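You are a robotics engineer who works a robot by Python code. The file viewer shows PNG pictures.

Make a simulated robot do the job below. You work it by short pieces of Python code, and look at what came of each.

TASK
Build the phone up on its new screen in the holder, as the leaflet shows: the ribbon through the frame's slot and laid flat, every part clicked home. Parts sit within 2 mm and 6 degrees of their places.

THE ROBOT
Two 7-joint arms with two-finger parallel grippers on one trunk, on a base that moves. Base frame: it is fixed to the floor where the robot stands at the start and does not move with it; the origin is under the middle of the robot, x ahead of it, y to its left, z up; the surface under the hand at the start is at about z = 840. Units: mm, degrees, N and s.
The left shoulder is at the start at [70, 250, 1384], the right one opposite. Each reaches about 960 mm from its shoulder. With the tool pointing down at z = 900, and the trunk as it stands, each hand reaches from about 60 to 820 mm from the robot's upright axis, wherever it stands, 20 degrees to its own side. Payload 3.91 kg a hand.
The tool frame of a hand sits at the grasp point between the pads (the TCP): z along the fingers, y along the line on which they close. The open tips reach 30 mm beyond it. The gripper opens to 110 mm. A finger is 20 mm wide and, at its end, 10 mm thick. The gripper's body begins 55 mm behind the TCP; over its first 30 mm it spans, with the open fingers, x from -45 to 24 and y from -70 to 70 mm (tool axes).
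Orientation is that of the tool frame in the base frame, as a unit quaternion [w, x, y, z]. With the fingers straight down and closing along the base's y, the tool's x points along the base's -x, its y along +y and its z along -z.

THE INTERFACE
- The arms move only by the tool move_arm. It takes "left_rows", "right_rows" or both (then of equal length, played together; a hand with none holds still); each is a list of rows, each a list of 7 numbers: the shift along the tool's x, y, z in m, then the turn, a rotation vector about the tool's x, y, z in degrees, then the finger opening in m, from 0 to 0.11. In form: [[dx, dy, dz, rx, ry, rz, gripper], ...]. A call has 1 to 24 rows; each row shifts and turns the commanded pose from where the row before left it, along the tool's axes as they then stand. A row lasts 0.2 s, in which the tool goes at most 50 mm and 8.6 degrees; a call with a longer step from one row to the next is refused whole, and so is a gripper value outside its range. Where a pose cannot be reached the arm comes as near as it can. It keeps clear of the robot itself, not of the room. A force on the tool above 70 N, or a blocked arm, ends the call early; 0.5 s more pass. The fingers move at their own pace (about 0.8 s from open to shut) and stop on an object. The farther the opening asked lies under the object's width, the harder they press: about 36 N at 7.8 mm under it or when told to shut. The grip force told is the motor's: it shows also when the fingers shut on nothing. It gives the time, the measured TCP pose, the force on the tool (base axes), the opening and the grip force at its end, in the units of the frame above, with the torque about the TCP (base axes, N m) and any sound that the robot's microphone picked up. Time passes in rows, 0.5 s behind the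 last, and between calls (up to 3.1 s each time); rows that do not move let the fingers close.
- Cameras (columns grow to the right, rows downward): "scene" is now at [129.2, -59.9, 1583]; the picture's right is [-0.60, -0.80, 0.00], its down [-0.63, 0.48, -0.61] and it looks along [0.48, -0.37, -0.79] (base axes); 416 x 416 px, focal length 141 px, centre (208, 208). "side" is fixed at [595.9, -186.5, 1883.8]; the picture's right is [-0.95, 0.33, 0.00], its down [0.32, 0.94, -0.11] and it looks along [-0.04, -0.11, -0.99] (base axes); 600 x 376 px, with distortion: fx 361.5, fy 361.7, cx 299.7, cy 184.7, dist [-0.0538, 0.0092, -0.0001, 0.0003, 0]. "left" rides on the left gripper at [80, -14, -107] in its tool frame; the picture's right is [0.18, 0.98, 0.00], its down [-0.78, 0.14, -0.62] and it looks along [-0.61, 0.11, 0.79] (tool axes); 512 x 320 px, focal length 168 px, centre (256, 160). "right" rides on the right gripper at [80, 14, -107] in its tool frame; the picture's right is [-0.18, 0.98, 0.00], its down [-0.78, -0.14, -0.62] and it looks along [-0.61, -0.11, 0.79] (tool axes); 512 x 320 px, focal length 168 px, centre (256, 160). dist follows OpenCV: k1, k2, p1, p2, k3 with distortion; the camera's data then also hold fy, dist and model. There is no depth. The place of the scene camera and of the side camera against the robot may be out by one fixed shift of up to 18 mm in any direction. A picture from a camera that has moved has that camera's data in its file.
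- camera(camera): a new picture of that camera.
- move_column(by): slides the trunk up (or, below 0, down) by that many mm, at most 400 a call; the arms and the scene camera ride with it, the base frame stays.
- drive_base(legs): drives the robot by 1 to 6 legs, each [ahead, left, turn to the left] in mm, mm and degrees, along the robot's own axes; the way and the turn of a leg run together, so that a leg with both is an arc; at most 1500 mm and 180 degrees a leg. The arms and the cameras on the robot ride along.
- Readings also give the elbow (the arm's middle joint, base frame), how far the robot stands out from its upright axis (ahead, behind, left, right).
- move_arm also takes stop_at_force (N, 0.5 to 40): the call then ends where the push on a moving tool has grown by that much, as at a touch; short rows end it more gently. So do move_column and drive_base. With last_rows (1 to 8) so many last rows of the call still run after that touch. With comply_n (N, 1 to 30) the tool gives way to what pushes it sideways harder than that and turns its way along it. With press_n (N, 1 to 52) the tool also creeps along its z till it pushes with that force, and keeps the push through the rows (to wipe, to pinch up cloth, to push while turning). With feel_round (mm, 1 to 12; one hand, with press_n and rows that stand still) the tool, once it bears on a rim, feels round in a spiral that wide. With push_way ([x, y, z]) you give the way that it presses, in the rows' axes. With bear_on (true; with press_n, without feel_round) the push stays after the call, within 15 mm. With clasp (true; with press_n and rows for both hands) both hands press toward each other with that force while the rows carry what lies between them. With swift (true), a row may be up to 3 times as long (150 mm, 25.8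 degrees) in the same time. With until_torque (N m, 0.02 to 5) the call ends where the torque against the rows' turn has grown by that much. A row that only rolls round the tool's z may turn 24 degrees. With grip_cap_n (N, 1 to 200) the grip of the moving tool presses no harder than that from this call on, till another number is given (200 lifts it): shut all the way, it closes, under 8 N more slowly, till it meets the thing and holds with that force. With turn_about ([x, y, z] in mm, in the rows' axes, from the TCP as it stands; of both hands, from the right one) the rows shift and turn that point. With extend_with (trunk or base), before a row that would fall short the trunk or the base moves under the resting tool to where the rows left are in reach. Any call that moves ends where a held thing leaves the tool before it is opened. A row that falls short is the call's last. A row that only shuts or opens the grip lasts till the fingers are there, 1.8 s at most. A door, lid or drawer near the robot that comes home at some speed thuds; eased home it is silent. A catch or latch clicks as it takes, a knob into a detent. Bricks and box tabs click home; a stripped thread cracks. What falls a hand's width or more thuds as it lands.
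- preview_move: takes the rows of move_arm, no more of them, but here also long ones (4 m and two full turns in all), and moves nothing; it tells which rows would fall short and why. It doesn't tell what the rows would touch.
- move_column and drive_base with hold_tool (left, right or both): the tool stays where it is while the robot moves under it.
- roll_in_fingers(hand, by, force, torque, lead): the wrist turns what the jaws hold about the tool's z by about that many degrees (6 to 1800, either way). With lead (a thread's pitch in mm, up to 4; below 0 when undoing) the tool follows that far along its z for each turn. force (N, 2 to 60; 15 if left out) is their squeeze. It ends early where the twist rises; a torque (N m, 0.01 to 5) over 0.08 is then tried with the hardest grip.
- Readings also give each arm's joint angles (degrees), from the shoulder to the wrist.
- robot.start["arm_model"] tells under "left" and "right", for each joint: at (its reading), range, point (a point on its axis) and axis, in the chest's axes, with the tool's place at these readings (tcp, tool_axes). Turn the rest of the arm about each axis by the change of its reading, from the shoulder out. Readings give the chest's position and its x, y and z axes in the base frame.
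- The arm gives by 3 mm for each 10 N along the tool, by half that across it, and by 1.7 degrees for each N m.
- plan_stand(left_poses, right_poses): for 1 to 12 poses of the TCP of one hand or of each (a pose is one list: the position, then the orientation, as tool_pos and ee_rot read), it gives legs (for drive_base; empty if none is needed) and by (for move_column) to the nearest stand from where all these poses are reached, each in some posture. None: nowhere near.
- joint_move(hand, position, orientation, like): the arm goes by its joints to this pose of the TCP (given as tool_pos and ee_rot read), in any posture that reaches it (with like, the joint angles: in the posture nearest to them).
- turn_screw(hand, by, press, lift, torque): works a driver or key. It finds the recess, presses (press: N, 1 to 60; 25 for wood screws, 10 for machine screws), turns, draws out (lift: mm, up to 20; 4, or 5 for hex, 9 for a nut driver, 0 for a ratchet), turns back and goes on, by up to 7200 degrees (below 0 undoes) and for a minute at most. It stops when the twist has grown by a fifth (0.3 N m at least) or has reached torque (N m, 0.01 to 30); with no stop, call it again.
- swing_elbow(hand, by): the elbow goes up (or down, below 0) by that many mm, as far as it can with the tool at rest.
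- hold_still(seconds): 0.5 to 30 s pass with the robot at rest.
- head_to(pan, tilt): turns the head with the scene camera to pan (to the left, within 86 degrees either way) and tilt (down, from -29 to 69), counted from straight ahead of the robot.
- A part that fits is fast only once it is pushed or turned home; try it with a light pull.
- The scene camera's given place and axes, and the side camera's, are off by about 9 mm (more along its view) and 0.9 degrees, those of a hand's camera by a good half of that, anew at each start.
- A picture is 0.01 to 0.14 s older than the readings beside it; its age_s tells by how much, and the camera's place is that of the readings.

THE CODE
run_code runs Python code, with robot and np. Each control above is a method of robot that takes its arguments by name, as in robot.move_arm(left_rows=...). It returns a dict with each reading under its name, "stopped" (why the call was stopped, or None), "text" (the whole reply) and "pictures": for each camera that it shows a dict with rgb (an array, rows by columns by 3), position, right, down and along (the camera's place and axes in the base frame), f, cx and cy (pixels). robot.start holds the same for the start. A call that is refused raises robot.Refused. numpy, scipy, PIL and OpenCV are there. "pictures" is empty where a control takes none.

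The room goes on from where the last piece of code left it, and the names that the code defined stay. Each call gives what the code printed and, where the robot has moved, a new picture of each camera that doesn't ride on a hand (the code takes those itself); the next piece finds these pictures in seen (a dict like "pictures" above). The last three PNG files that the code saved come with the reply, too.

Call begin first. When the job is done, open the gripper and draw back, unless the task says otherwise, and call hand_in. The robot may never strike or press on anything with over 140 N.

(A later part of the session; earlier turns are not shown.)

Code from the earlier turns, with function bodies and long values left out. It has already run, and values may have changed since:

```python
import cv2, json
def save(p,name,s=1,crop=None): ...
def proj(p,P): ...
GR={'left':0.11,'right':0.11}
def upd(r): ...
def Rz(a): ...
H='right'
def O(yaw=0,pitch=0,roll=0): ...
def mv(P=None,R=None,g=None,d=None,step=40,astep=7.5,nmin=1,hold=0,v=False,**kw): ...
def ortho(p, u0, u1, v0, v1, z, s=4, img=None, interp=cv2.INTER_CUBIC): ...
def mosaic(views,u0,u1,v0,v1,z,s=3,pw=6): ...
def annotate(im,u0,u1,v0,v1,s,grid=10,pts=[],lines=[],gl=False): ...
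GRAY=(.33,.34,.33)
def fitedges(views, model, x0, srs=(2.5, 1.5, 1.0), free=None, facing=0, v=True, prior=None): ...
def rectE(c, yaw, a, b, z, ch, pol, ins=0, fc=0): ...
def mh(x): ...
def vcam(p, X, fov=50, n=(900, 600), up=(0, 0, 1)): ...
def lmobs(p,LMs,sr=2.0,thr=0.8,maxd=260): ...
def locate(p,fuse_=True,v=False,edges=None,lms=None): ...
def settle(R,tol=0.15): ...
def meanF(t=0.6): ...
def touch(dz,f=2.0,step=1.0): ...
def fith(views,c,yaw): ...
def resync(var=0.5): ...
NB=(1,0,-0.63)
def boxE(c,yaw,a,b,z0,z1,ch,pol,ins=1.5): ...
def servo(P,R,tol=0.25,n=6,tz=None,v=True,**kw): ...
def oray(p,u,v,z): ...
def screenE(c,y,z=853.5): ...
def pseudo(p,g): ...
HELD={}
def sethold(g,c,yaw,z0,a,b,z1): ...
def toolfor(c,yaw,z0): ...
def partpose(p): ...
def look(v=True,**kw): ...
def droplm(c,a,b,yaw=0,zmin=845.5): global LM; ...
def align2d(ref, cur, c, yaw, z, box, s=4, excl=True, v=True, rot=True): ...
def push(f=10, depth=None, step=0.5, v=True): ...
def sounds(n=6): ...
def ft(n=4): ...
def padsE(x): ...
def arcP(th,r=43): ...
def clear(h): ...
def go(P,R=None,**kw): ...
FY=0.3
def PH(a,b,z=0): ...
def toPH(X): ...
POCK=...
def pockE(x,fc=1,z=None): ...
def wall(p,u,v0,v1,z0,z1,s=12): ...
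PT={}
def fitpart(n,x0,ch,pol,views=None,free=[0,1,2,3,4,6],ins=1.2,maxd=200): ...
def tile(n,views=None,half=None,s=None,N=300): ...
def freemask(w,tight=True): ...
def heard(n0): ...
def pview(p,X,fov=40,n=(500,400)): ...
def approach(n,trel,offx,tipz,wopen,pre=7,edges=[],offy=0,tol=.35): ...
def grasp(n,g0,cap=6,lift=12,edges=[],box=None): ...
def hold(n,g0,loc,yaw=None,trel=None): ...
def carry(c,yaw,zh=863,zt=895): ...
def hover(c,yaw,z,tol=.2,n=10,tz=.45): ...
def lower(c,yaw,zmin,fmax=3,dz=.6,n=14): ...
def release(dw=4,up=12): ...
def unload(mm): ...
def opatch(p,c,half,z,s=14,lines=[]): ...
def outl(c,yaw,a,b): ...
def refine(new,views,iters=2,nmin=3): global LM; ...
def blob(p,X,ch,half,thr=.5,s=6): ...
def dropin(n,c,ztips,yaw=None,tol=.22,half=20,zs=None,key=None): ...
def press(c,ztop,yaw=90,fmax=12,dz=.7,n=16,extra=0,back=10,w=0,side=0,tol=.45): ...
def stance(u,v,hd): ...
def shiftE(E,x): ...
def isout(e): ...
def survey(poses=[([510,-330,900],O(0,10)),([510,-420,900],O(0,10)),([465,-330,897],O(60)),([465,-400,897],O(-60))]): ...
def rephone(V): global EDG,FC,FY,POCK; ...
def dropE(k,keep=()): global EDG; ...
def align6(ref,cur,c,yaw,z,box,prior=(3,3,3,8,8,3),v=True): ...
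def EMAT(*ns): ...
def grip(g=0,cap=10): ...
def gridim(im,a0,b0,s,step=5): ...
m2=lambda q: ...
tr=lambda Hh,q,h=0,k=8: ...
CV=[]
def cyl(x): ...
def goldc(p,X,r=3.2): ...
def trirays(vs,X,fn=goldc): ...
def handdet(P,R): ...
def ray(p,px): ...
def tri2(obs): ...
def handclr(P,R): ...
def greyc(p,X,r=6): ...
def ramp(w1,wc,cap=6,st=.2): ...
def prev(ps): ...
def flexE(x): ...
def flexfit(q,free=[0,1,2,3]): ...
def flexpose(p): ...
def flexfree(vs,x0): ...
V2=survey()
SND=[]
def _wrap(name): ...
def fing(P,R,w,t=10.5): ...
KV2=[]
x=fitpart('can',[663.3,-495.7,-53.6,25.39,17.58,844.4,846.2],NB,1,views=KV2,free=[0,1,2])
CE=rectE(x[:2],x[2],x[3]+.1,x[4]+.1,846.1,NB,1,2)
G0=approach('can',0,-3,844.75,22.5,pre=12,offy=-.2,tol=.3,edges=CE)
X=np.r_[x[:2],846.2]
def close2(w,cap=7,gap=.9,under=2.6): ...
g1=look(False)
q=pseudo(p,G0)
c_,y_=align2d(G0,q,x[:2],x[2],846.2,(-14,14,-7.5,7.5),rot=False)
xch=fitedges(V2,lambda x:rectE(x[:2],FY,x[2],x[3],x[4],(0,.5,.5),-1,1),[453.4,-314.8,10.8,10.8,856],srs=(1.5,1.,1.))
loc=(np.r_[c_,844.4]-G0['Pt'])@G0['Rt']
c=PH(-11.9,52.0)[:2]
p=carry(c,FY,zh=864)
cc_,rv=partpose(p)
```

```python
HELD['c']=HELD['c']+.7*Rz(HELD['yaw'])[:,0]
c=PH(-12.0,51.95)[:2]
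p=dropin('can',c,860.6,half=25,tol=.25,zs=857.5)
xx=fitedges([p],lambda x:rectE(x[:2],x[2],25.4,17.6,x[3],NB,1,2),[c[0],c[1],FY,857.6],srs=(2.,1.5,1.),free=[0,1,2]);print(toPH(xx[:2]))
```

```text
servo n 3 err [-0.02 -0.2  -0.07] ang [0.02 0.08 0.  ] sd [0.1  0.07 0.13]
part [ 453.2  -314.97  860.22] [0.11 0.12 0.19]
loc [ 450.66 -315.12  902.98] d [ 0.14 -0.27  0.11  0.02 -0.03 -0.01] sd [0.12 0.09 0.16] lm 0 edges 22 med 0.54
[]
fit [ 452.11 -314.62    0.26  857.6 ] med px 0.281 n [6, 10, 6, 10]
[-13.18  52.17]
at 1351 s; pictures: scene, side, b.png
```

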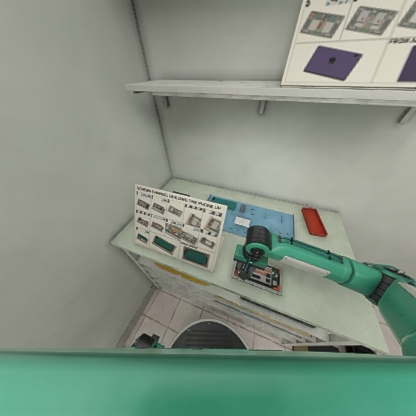

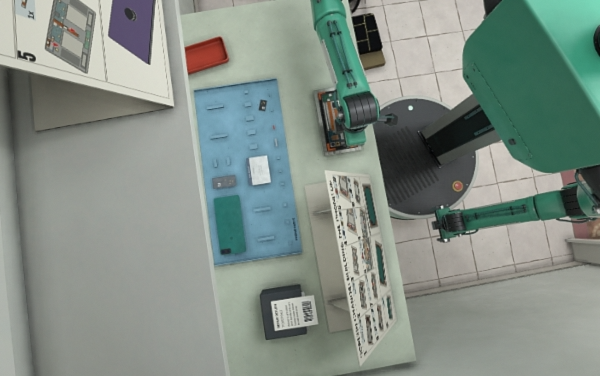

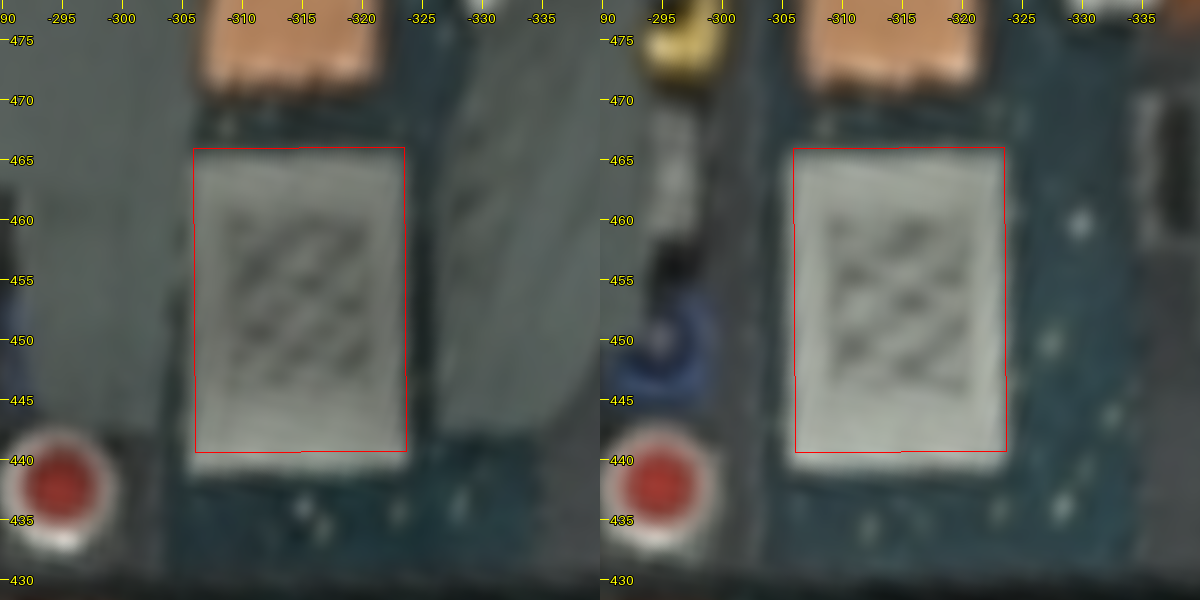

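```python
p=press([453.2,-315.5],857.7,yaw=0,fmax=10)
```

```text
tip z 857.78 dxy [0.6  0.16] F [ 0.09  0.26 -0.15] []
  tip z 857.25 dxy [0.14 0.8 ] F [ 0.31 -0.12  0.17] []
SOUND 1358.3 heard: snap
  tip z 856.89 dxy [0.25 0.12] F [-0.04  0.22  1.5 ] ['heard: snap']
heard ['heard: snap']
at 1360 s; pictures: scene, side
```

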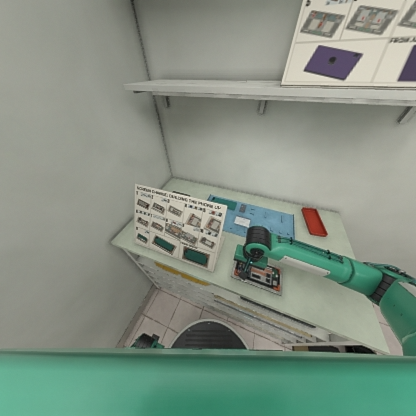

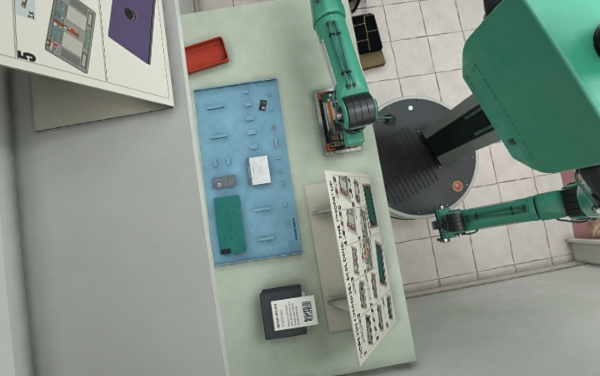

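```python
mv(d=[0,0,12],step=6)
RV=[]
for P,o in [([450,-350,897],O(0)),([430,-385,897],O(0,15)),([440,-345,895],O(90)),([452,-318,895],O(90)),([425,-318,895],O(90))]:
    go(P,o,g=0,seg=90,hold=1);RV.append(look())
bx=(418,445,-400,-335)
save(np.vstack([np.hstack([np.array(annotate(ortho(q,*bx,z,10),*bx,10,5)) for z in (856,861.5)]) for q in RV]),'a.png')
def facev(p,u,v0,v1,z0,z1,s=14):
    vv,zz=np.meshgrid(v1-(np.arange(round((v1-v0)*s))+.5)/s,z1-(np.arange(round((z1-z0)*s))+.5)/s)
    uv=proj(p,np.stack([np.full_like(vv,u),vv,zz],-1).reshape(-1,3)).reshape(*vv.shape,2).astype(np.float32)-.5
    im=cv2.remap(p['rgb'],uv[...,0],uv[...,1],cv2.INTER_CUBIC);im=np.clip(im.astype(float)*2.2,0,255).astype(np.uint8)
    return np.array(annotate(im,z0,z1,v0,v1,s,5))
save(np.vstack([facev(q,427.5,-400,-335,848,868) for q in RV[:2]]),'b.png')
```

```text
loc [ 450.73 -349.02  896.67] d [ 0.42  0.8  -0.67 -0.01  0.02  0.02] sd [0.09 0.08 0.09] lm 0 edges 23 med 0.51
loc [ 429.21 -385.81  896.97] d [ 0.21 -0.72 -0.11 -0.01  0.04 -0.01] sd [0.14 0.11 0.09] lm 0 edges 17 med 0.72
loc [ 440.68 -344.12  895.55] d [ 0.25  0.37  0.13 -0.09  0.07  0.  ] sd [0.07 0.06 0.13] lm 0 edges 23 med 0.29
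loc [ 452.67 -317.12  894.88] d [ 0.18  0.8  -0.29  0.02  0.02  0.02] sd [0.07 0.06 0.12] lm 2 edges 18 med 0.52
loc [ 425.41 -318.92  894.4 ] d [ 0.09 -0.47 -0.53 -0.02 -0.    0.01] sd [0.08 0.07 0.15] lm 0 edges 17 med 0.18
at 1369 s; pictures: scene, side, a.png, b.png
```

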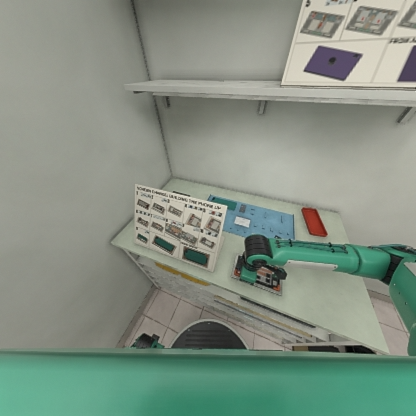

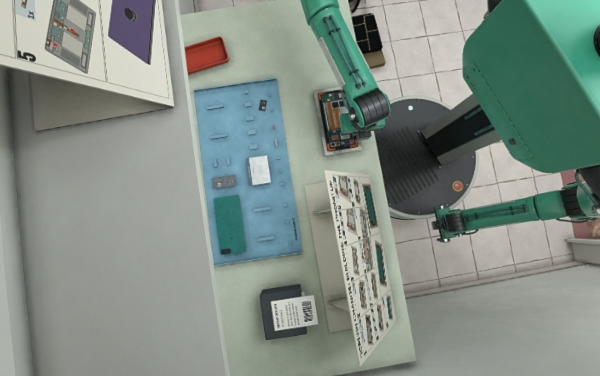

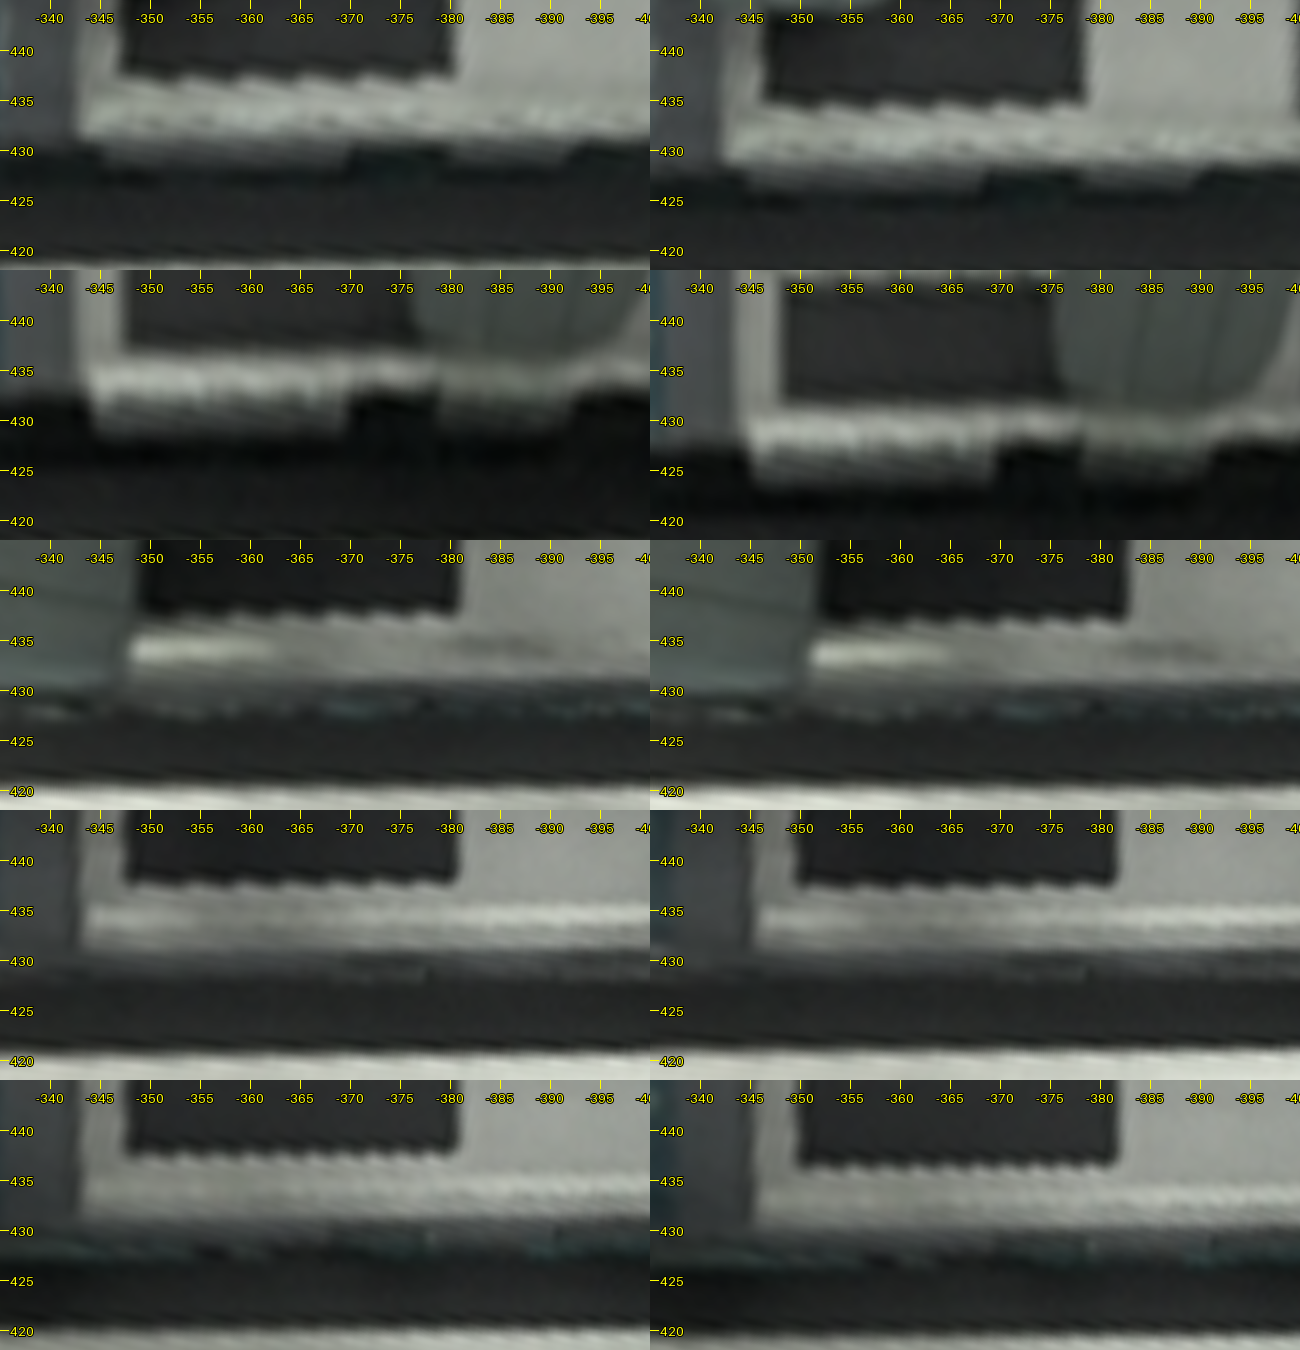

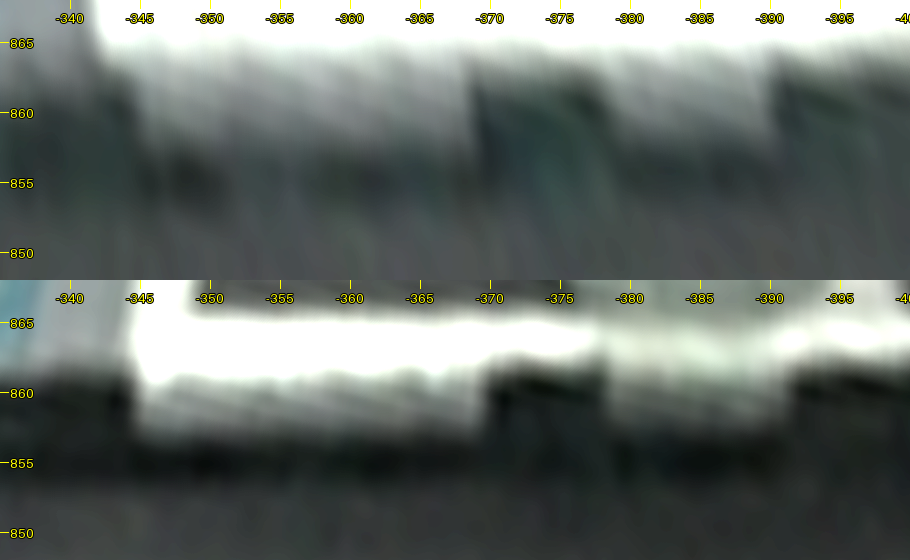

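```python
NOT={'vol':toPH([428.9,-357.1]),'pow':toPH([429.0,-384.9])};print(NOT)
xr_=fitedges([RV[2],RV[3]],lambda x:[(np.array([x[0],-369.8,861.]),np.array([x[0],-377.7,861.]),GRAY,1,0)],[430.3],srs=(1.5,1.))
mv(d=[0,0,20],step=8)
go([600,-370,915],O(45),g=10)
YV=[]
for P,o in [([690,-350,895],O(0,10)),([665,-372,893],O(20)),([655,-325,893],O(90)),([668,-290,893],O(90)),([640,-345,893],O(90))]:
    go(P,o,seg=80,hold=1);YV.append(look(False))
xp=fitpart('pow',PT['pow']['x'],NB,1,views=YV,free=[0,1,2,3,4,6],ins=.8)
xv=fitpart('vol',PT['vol']['x'],NB,1,views=YV,free=[0,1,2,3,4,6],ins=.8)
save(np.vstack([np.hstack([vcam(q,np.r_[PT[n]['x'][:2],854],32,(260,260),up=(0,0,1))[0] for q in YV]) for n in('pow','vol')]),'a.png')
```

```text
{'vol': array([-36.6,   9.8]), 'pow': array([-36.64, -18.  ])}
fit [430.85] med px 0.186 n [6]
pow 5 fit [ 653.67 -372.72   -0.15    3.36   11.44  851.4   854.99] med px 0.113 n [18, 6, 4, 6, 0, 2, 20, 8]
vol 5 fit [ 654.   -325.87   -0.19    3.58   22.91  851.4   854.77] med px 0.076 n [32, 6, 10, 2, 0, 0, 18, 6]
at 1383 s; pictures: scene, side, a.png
```

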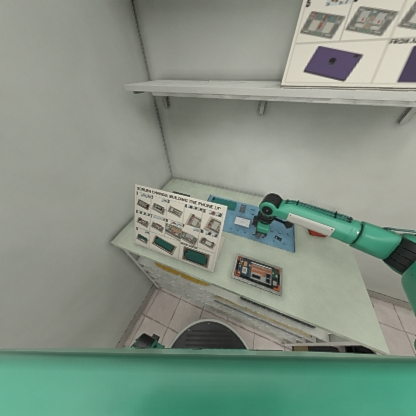

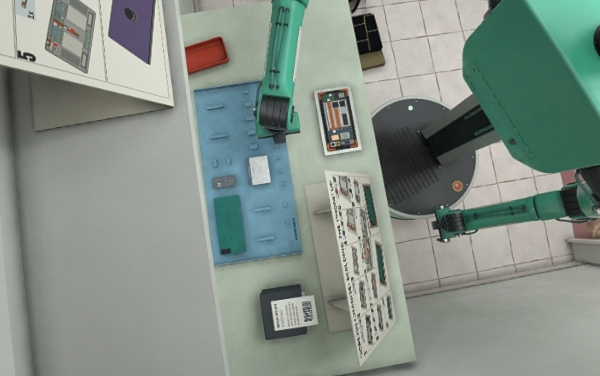

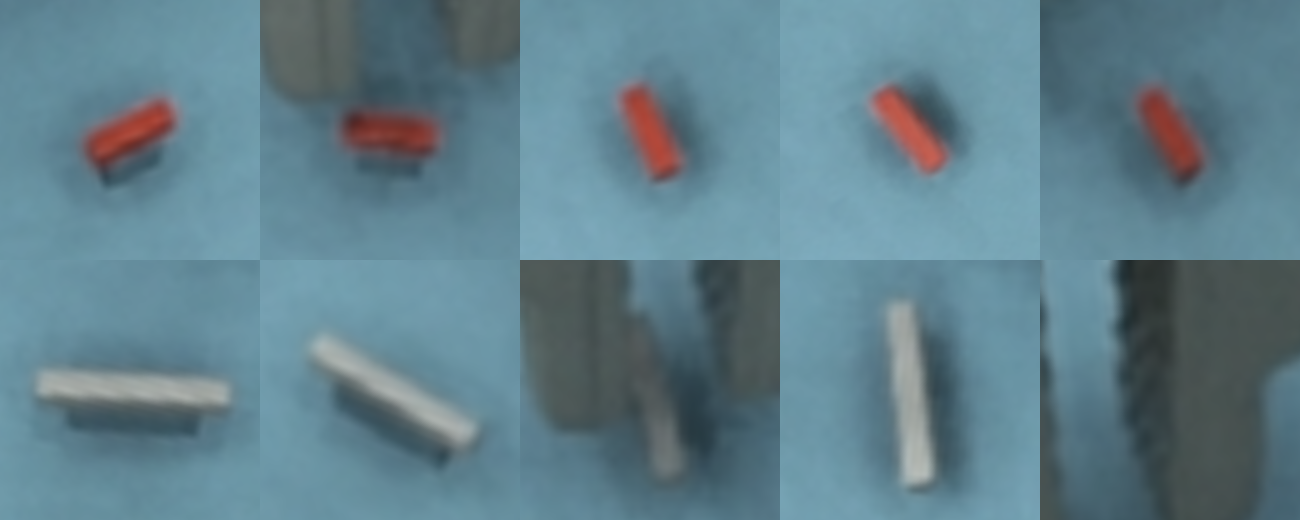

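```python
PT['pow']['x']=np.array([653.6,-372.72,-.3,3.4,11.5,851.4,855.0]);PT['vol']['x']=np.array([653.95,-326.1,-.4,3.45,23.3,851.4,854.95])
x=PT['pow']['x'];droplm(x[:2],3,11,0)
G0=approach('pow',90,4,853.0,8.5,pre=8,offy=-.42,tol=.2)
print(G0['Pt'],G0['Praw'],ft(3))
X=np.r_[x[:2],855]
cc0=(np.r_[x[:2],x[5]]-G0['Pt'])@G0['Rt'];print(cc0)
assert abs(cc0[1]-.3)<.4
r=close2(3.4,cap=9,gap=1.0,under=2.8);g1=look(False)
mv(d=[0,0,10],step=2,hold=1,v=True);p=look(False);q=pseudo(p,G0)
save(np.hstack([pview(a,X,30) for a in (G0,pseudo(g1,G0),q)]),'a.png')
print((np.r_[x[:2],x[5]]-g1['Pt'])@g1['Rt'])
```

```text
servo n 8 err [ 0.08 -0.33  0.03] ang [ 0.18 -0.15  0.09] sd [0.11 0.07 0.24]
[ 654.01 -369.06  883.03] [ 652.08 -369.66  883.6 ] (array([-0.51, -0.31,  0.23]), array([-0.  ,  0.02,  0.03]))
[ 3.75  0.51 31.62]
stage 3.7 0.0
grip 3.0 10.8
P [ 654.09 -368.66  892.52] F [-0.06 -0.21 -0.1 ] w 3.0 gf 11.3
[ 4.04  0.73 31.09]
at 1396 s; pictures: scene, side, a.png
```

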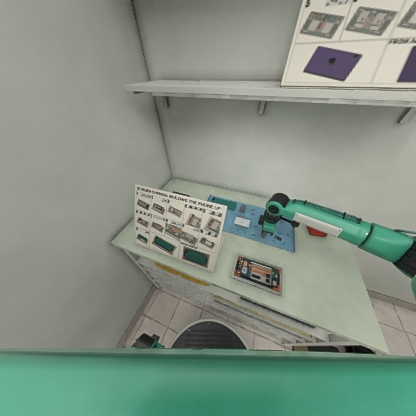

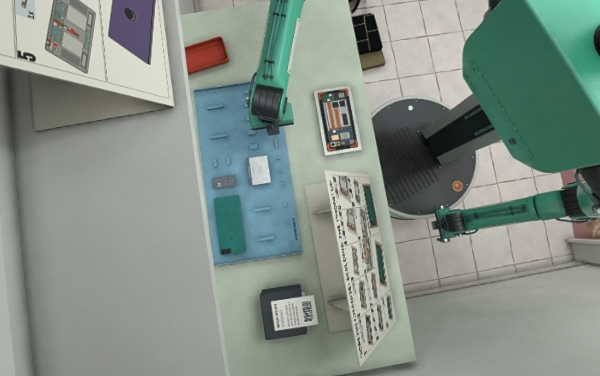

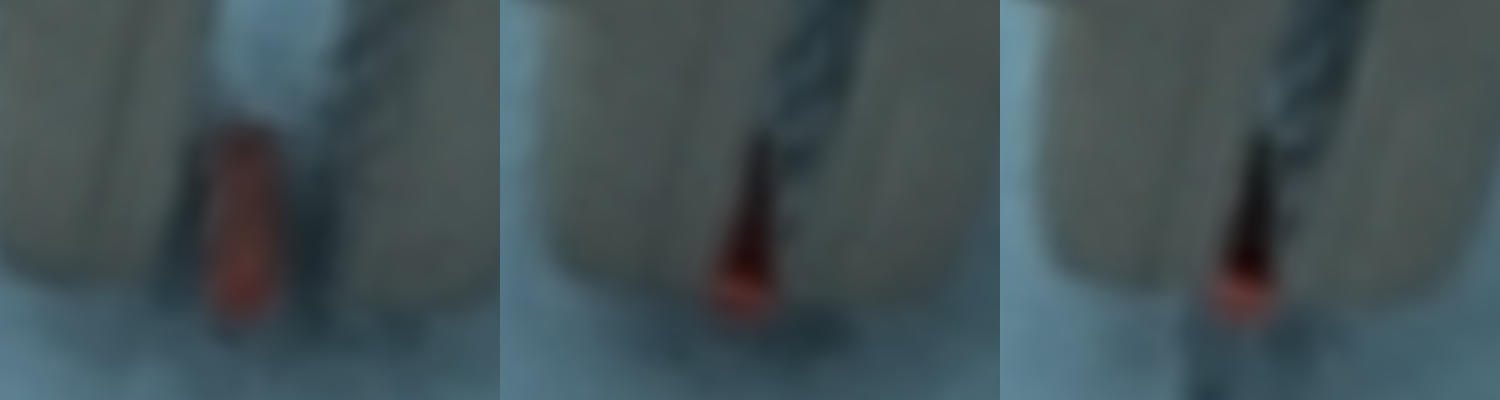

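```python
hold('pow',G0,np.array([3.85,0.3,31.45]),trel=90);c=PH(-36.7,-18.0)[:2];print(c)
p=carry(c,FY,zh=864)
p=hover(c,FY,861.2,tol=.18,n=8,tz=.4);cc_,rv=partpose(p);print(p['Pt'][2]-30,ft(3))
save(np.hstack([opatch(p,c,20,z,15,outl(cc_[:2],FY,3.1,11.5)) for z in(cc_[2]+3.6,861)]),'b.png')
```

```text
[ 428.94 -384.9 ]
servo n 2 err [-0.02  0.1   0.14] ang [0.02 0.07 0.07] sd [0.1  0.11 0.24]
servo n 8 err [-0.27  0.19  0.1 ] ang [0.02 0.07 0.07] sd [0.11 0.11 0.24]
part [ 428.66 -384.71  861.3 ] [-0.  -0.   0.3]
862.7568720512954 (array([-0.03, -0.17, -0.58]), array([ 0.02, -0.01, -0.02]))
at 1410 s; pictures: scene, side, b.png
```

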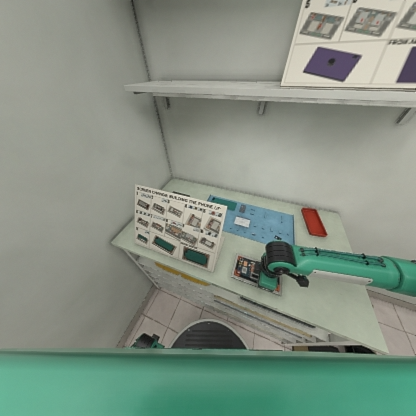

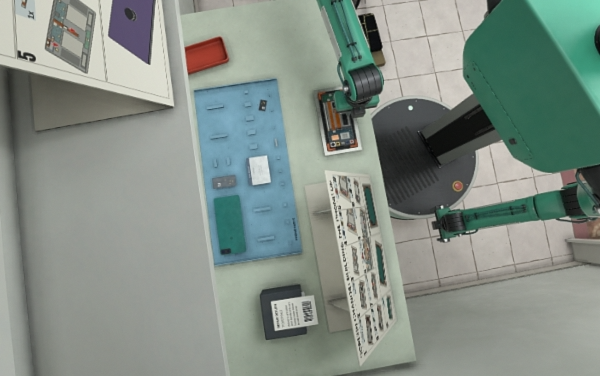

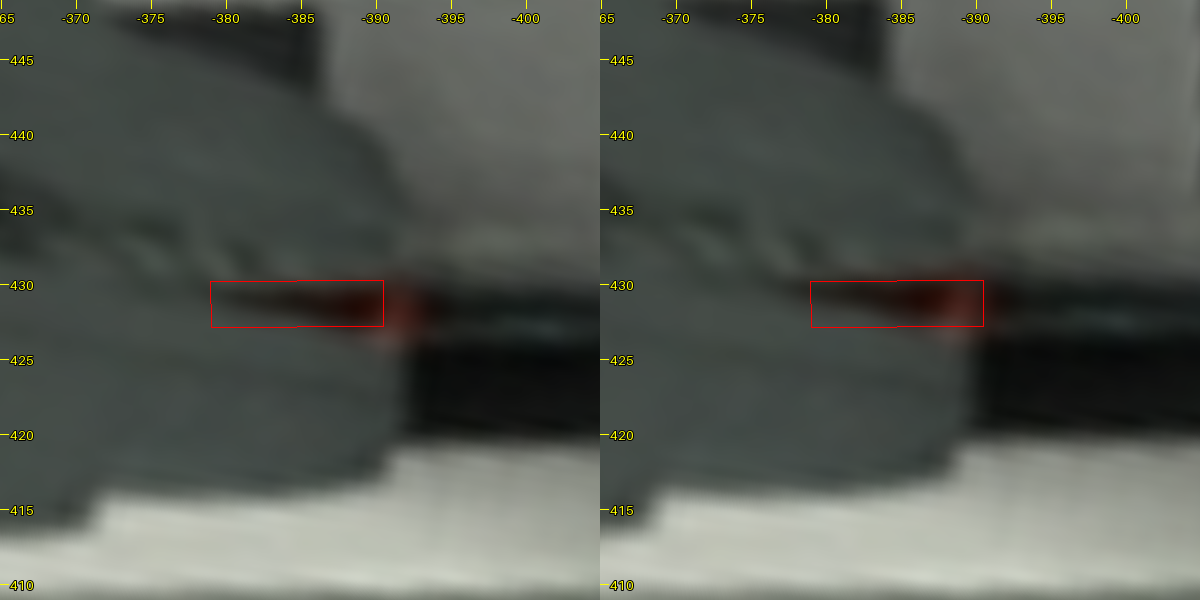

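```python
c=np.array([429.05,-384.9])
p=hover(c,FY,861.2,tol=.2,n=5,tz=.6)
p=lower(c,FY,855.0,fmax=2.0,dz=.6,n=14)
print(p['Pt'][2]-30)
```

```text
servo n 4 err [ 0.07  0.1  -0.05] ang [0.02 0.07 0.07] sd [0.1  0.11 0.23]
part [ 429.17 -384.82  861.15] [-0.04 -0.09  0.33]
  [  0.14  -0.21 860.4 ] F [-0.23  0.17 -0.1 ]
  [  0.15  -0.19 860.34] F [-0.15  0.28 -0.06]
  [ -0.24   0.24 859.72] F [-0.19 -0.15  0.02]
  [ -0.12  -0.13 858.82] F [0.08 0.22 0.09]
  [ -0.09  -0.08 858.75] F [0.01 0.45 0.27]
  [ -0.07  -0.33 857.98] F [-0.09  0.71  0.17]
  [ -0.54  -0.03 857.44] F [ 0.08 -0.01 -0.25]
  [  0.48  -0.04 856.88] F [-0.02  0.2   0.96]
  [  0.46  -0.01 856.8 ] F [-0.14  0.09  1.19]
SOUND 1423.0 heard: snap
P [ 429.43 -381.14  887.75] F [ 1.33 -0.57  3.2 ] w 3.0 gf 11.8 heard: snap
  [  0.6    0.44 856.75] F [ 0.3  -0.29  2.88]
858.2065659893176
at 1424 s; pictures: scene, side
```

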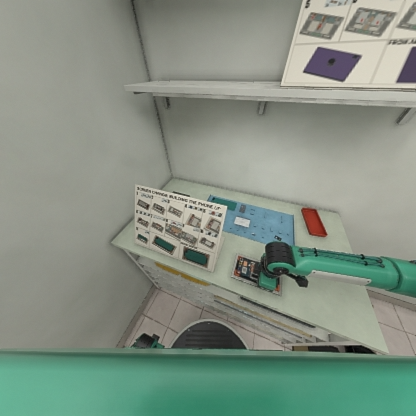

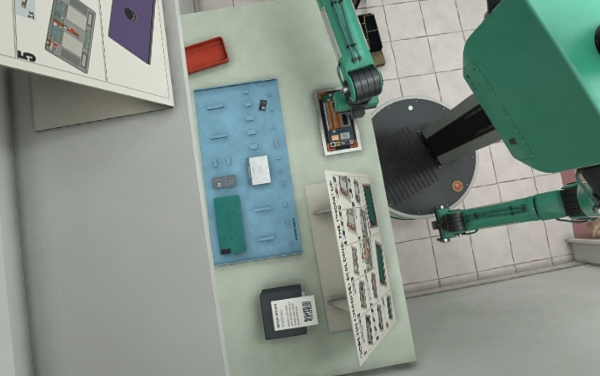

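```python
p=unload(.6);print(ft(3),partpose(p))
p0=release(dw=4.5,up=12);p=look()
go([450,-380,897],O(20),hold=1,g=10);p2=look()
save(np.hstack([opatch(q,c,20,860.3,15,outl(c,FY,3.1,11.5)) for q in(p,p2)]),'b.png');print(SND)
```

```text
(array([0.5 , 0.07, 3.09]), array([-0.03, -0.02,  0.  ])) (array([ 429.64, -384.45,  856.78]), array([-0.09, -0.13,  0.32]))
loc [ 429.31 -381.3   899.38] d [ 0.02  0.11 -0.34  0.01 -0.    0.01] sd [0.1  0.11 0.24] lm 0 edges 13 med 0.11
loc [ 450.17 -380.02  897.77] d [-0.04 -0.36  0.02  0.01  0.02 -0.06] sd [0.09 0.08 0.1 ] lm 0 edges 22 med 0.49
[(1358.3, 'move_arm', 'heard: snap'), (1423.0, 'move_arm', 'heard: snap')]
at 1431 s; pictures: scene, side, b.png
```

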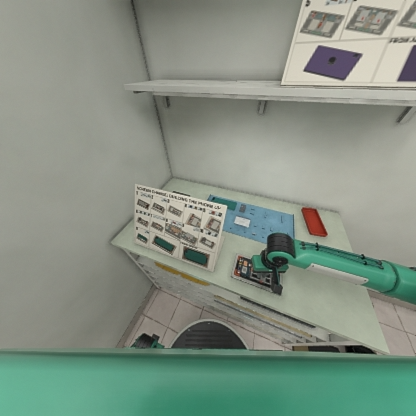

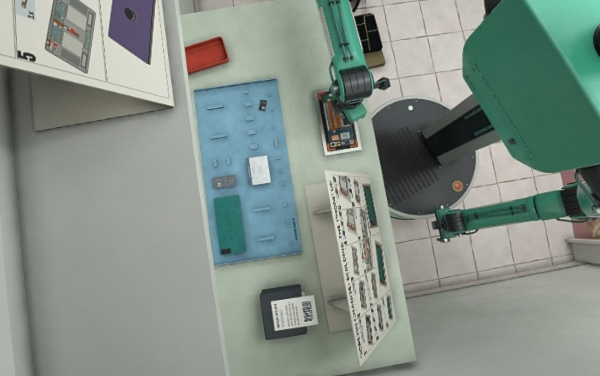

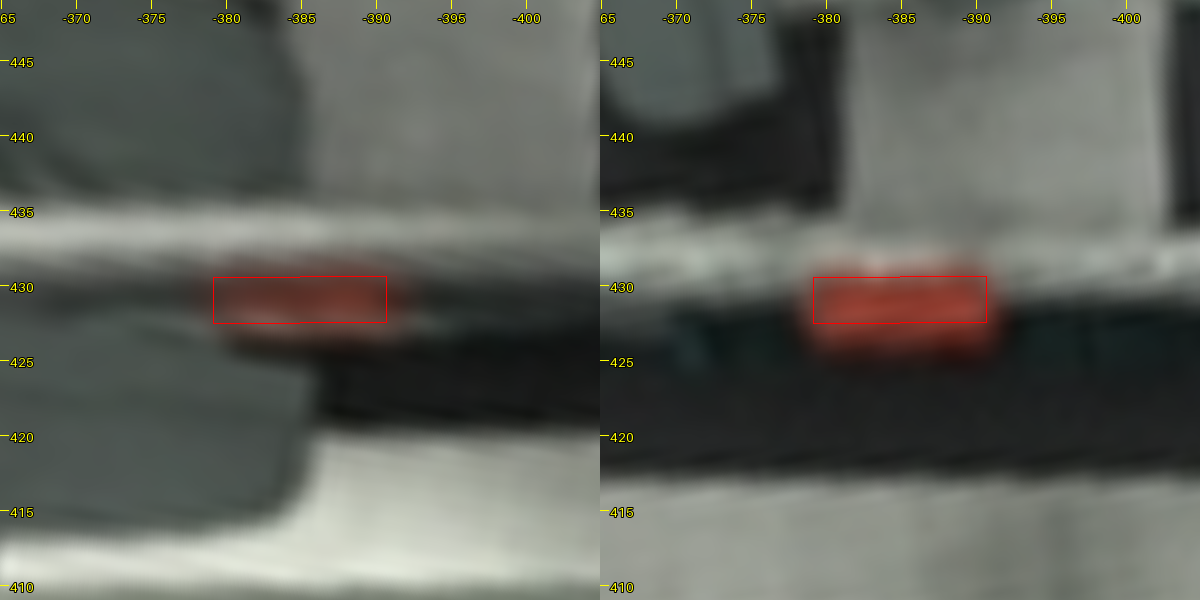

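```python
mv(d=[0,0,15],step=8)
go([600,-345,915],O(70),g=8.5)
x=PT['vol']['x'];droplm(x[:2],3,23,0)
G0=approach('vol',90,1.5,853.0,8.5,pre=8,offy=-.42,tol=.2)
print(G0['Pt'],G0['Praw'],ft(3))
X=np.r_[x[:2],855]
cc0=(np.r_[x[:2],x[5]]-G0['Pt'])@G0['Rt'];print(cc0)
assert abs(cc0[1]-.3)<.4
r=close2(3.4,cap=9,gap=1.0,under=2.8);g1=look(False)
mv(d=[0,0,10],step=2,hold=1,v=True);p=look(False);q=pseudo(p,G0)
save(np.hstack([pview(a,X,36) for a in (G0,pseudo(g1,G0),q)]),'a.png')
print((np.r_[x[:2],x[5]]-g1['Pt'])@g1['Rt'])
```

```text
servo n 8 err [-0.42  0.16 -0.33] ang [ 0.09 -0.07 -0.13] sd [0.13 0.1  0.22]
[ 653.84 -324.44  882.67] [ 651.82 -324.35  883.8 ] (array([ 0.28, -0.08,  0.02]), array([-0.04, -0.01, -0.01]))
[ 1.75 -0.04 31.26]
stage 4.0 0.1
grip 3.1 11.4
P [ 654.38 -324.82  893.02] F [ 0.27 -0.36 -0.4 ] w 3.1 gf 11.4
[ 1.22  0.51 31.64]
at 1446 s; pictures: scene, side, a.png
```

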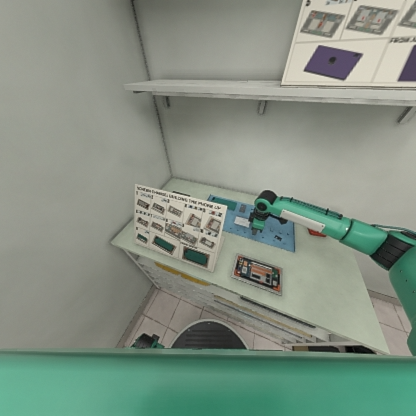

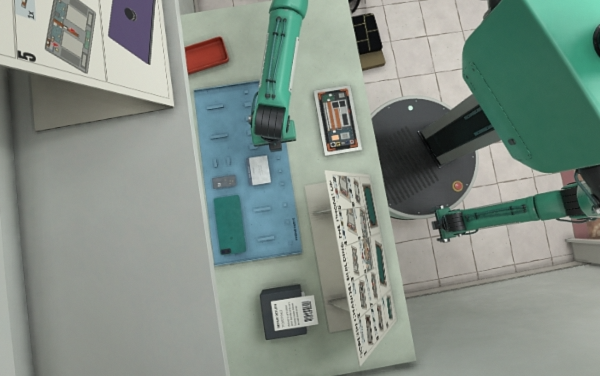

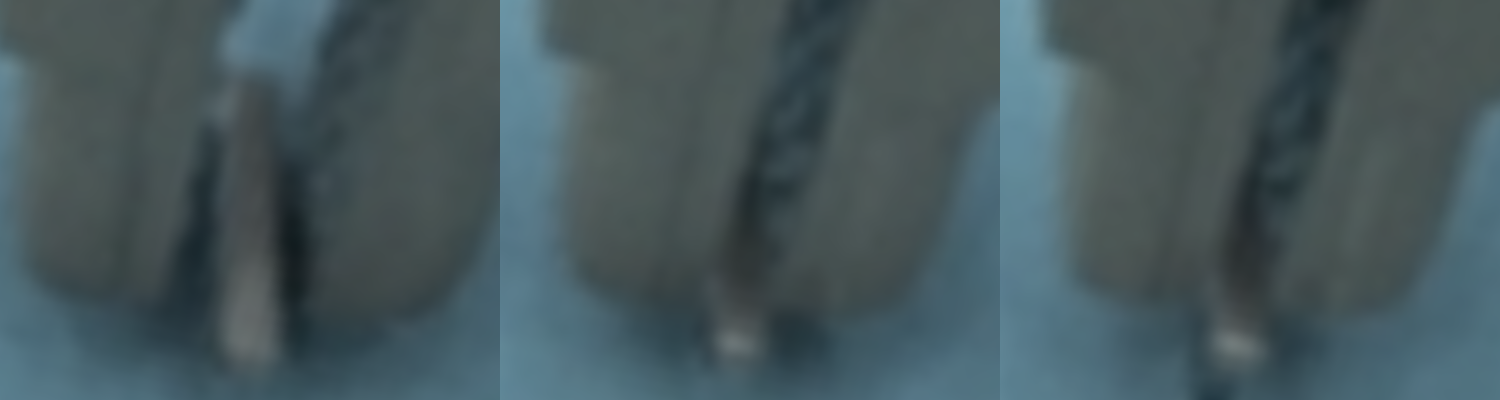

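```python
hold('vol',G0,np.array([1.45,0.3,31.5]),trel=90);c=np.array([429.05,-357.1])
p=carry(c,FY,zh=864)
p=hover(c,FY,861.2,tol=.2,n=8,tz=.5);cc_,rv=partpose(p);print(p['Pt'][2]-30,ft(3))
save(np.hstack([opatch(p,c,20,z,15,outl(cc_[:2],FY,3.1,23.4)) for z in(cc_[2]+3.6,cc_[2])]),'b.png')
p=lower(c,FY,855.0,fmax=2.5,dz=.6,n=14)
print(p['Pt'][2]-30)
```

```text
servo n 1 err [ 0.38 -0.27  0.16] ang [0.18 0.02 0.07] sd [0.08 0.06 0.15]
servo n 7 err [-0.15  0.03  0.39] ang [-0.24  0.22  0.15] sd [0.08 0.06 0.15]
part [ 428.75 -357.22  861.6 ] [-0.27  0.29  0.46]
863.099255343707 (array([-0.13, -0.21, -0.09]), array([0.04, 0.01, 0.  ]))
  [ -0.19  -0.57 860.9 ] F [0.07 0.15 0.01]
  [ -0.52  -0.   860.22] F [ 0.23  0.05 -0.13]
  [ -0.55  -0.37 859.93] F [0.13 0.05 1.49]
  [  0.04  -0.04 859.63] F [-0.3   0.1   1.97]
  [ -0.29   0.06 858.63] F [-0.03  0.5   0.33]
  [ -0.34  -0.09 858.01] F [0.23 0.79 0.19]
  [  0.64   0.01 857.28] F [-0.1   0.6   0.16]
  [ -0.03  -0.22 857.05] F [-0.12  1.35  0.44]
  [ -0.06  -0.19 856.71] F [-0.16  1.1   0.97]
SOUND 1468.5 heard: snap
P [ 429.25 -355.83  887.66] F [-0.43  1.24  2.  ] w 3.1 gf 11.5 heard: snap
  [  0.02   0.28 856.82] F [0.51 1.68 2.84]
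858.3239443455195
at 1469 s; pictures: scene, side, b.png
```

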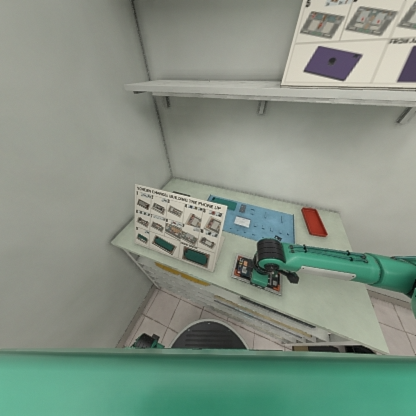

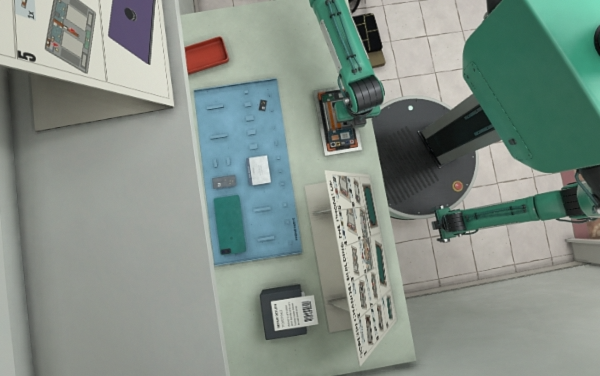

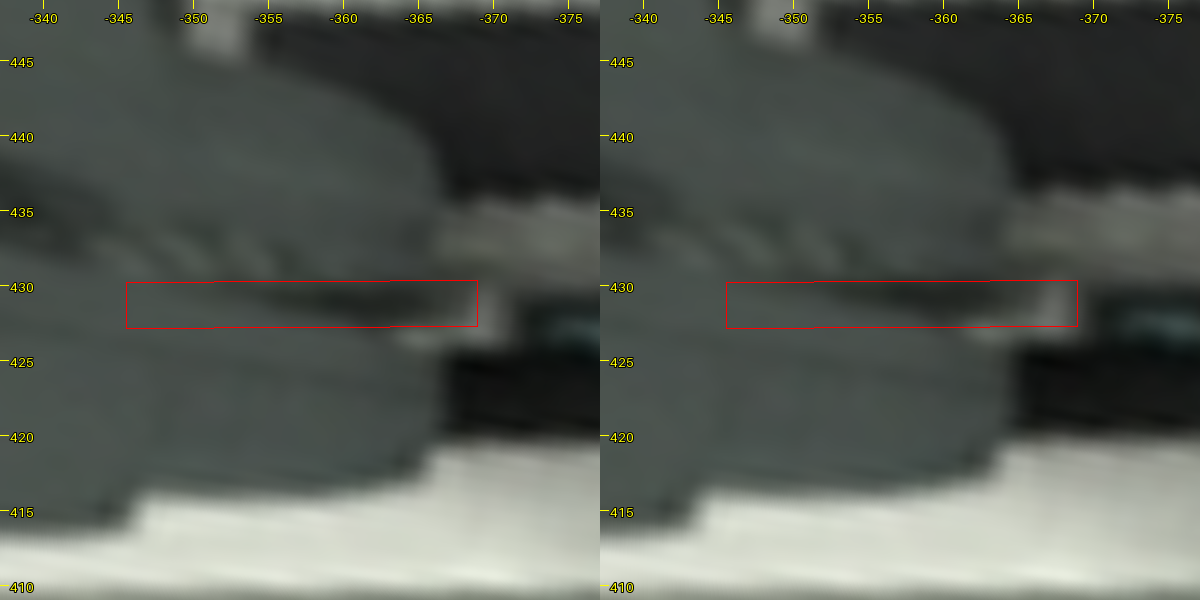

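```python
p=unload(.6);print(ft(3),partpose(p))
p0=release(dw=4.5,up=14)
V3=survey();rephone(V3)
im=mosaic(V3,420,510,-455,-278,857,7)
save(np.array(annotate(im,420,510,-455,-278,7,10,lines=outl(POCK['bat'][:2],FY,*POCK['bat'][2:]))),'a.png');print(SND)
```

```text
(array([-0.03,  2.08,  2.73]), array([0.12, 0.01, 0.01])) (array([ 429.02, -356.8 ,  856.88]), array([-0.13,  0.34,  0.38]))
fit [-0.28 -0.25  0.18 -0.32] med px 0.125 n [60, 20, 60, 20, 18, 21, 18, 21, 18, 23, 24, 23]
phone [ 465.27 -366.97] 0.464301489750497
[(1358.3, 'move_arm', 'heard: snap'), (1423.0, 'move_arm', 'heard: snap'), (1468.5, 'move_arm', 'heard: snap')]
at 1487 s; pictures: scene, side, a.png
```

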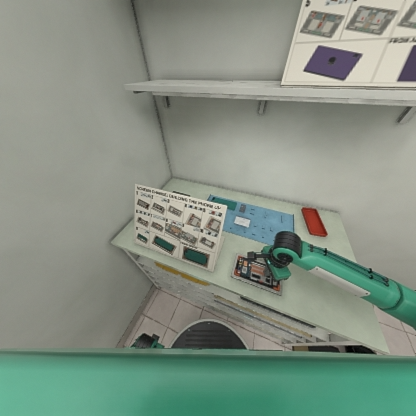

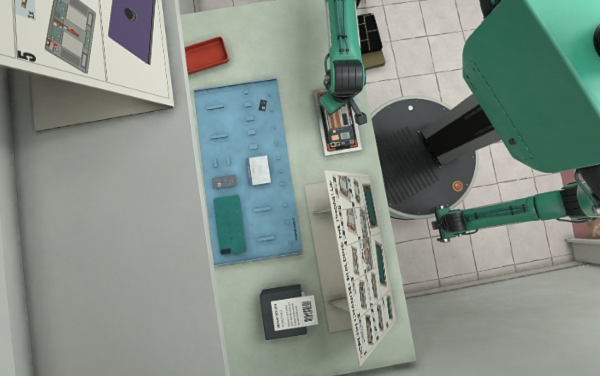

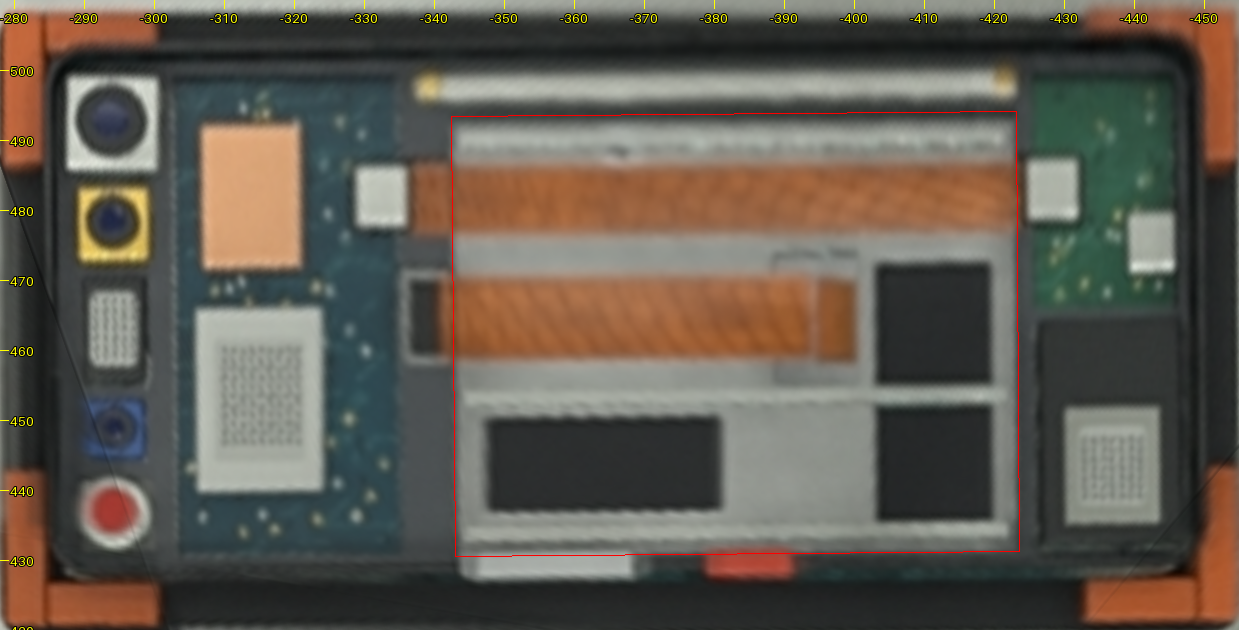

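```python
mv(d=[0,0,25],step=8)
go([600,-360,925],O(0),g=88)
AV=[]
for P,o in [([745,-290,900],O(0,10)),([730,-254,897],O(0)),([790,-254,897],O(0,5)),([716,-215,897],O(70))]:
    go(P,o,seg=70,hold=1,minc=20);AV.append(look(False))
allv=AV+CV
x=fitpart('bat',PT['bat']['x'],NB,1,views=allv,free=[0,1,2,3,4,6],ins=3)
bx=(670,765,-320,-190)
save(np.array(annotate(mosaic(AV,*bx,855.6,8),*bx,8,10,lines=outl(x[:2],x[2],x[3],x[4])+fing(x[:2],O(x[2]),86))),'a.png')
```

```text
bat 11 fit [ 716.23 -253.78   -0.6    61.3    79.51  851.4   855.45] med px 0.078 n [65, 199, 57, 230, 28, 92, 216, 27]
at 1500 s; pictures: scene, side, a.png
```

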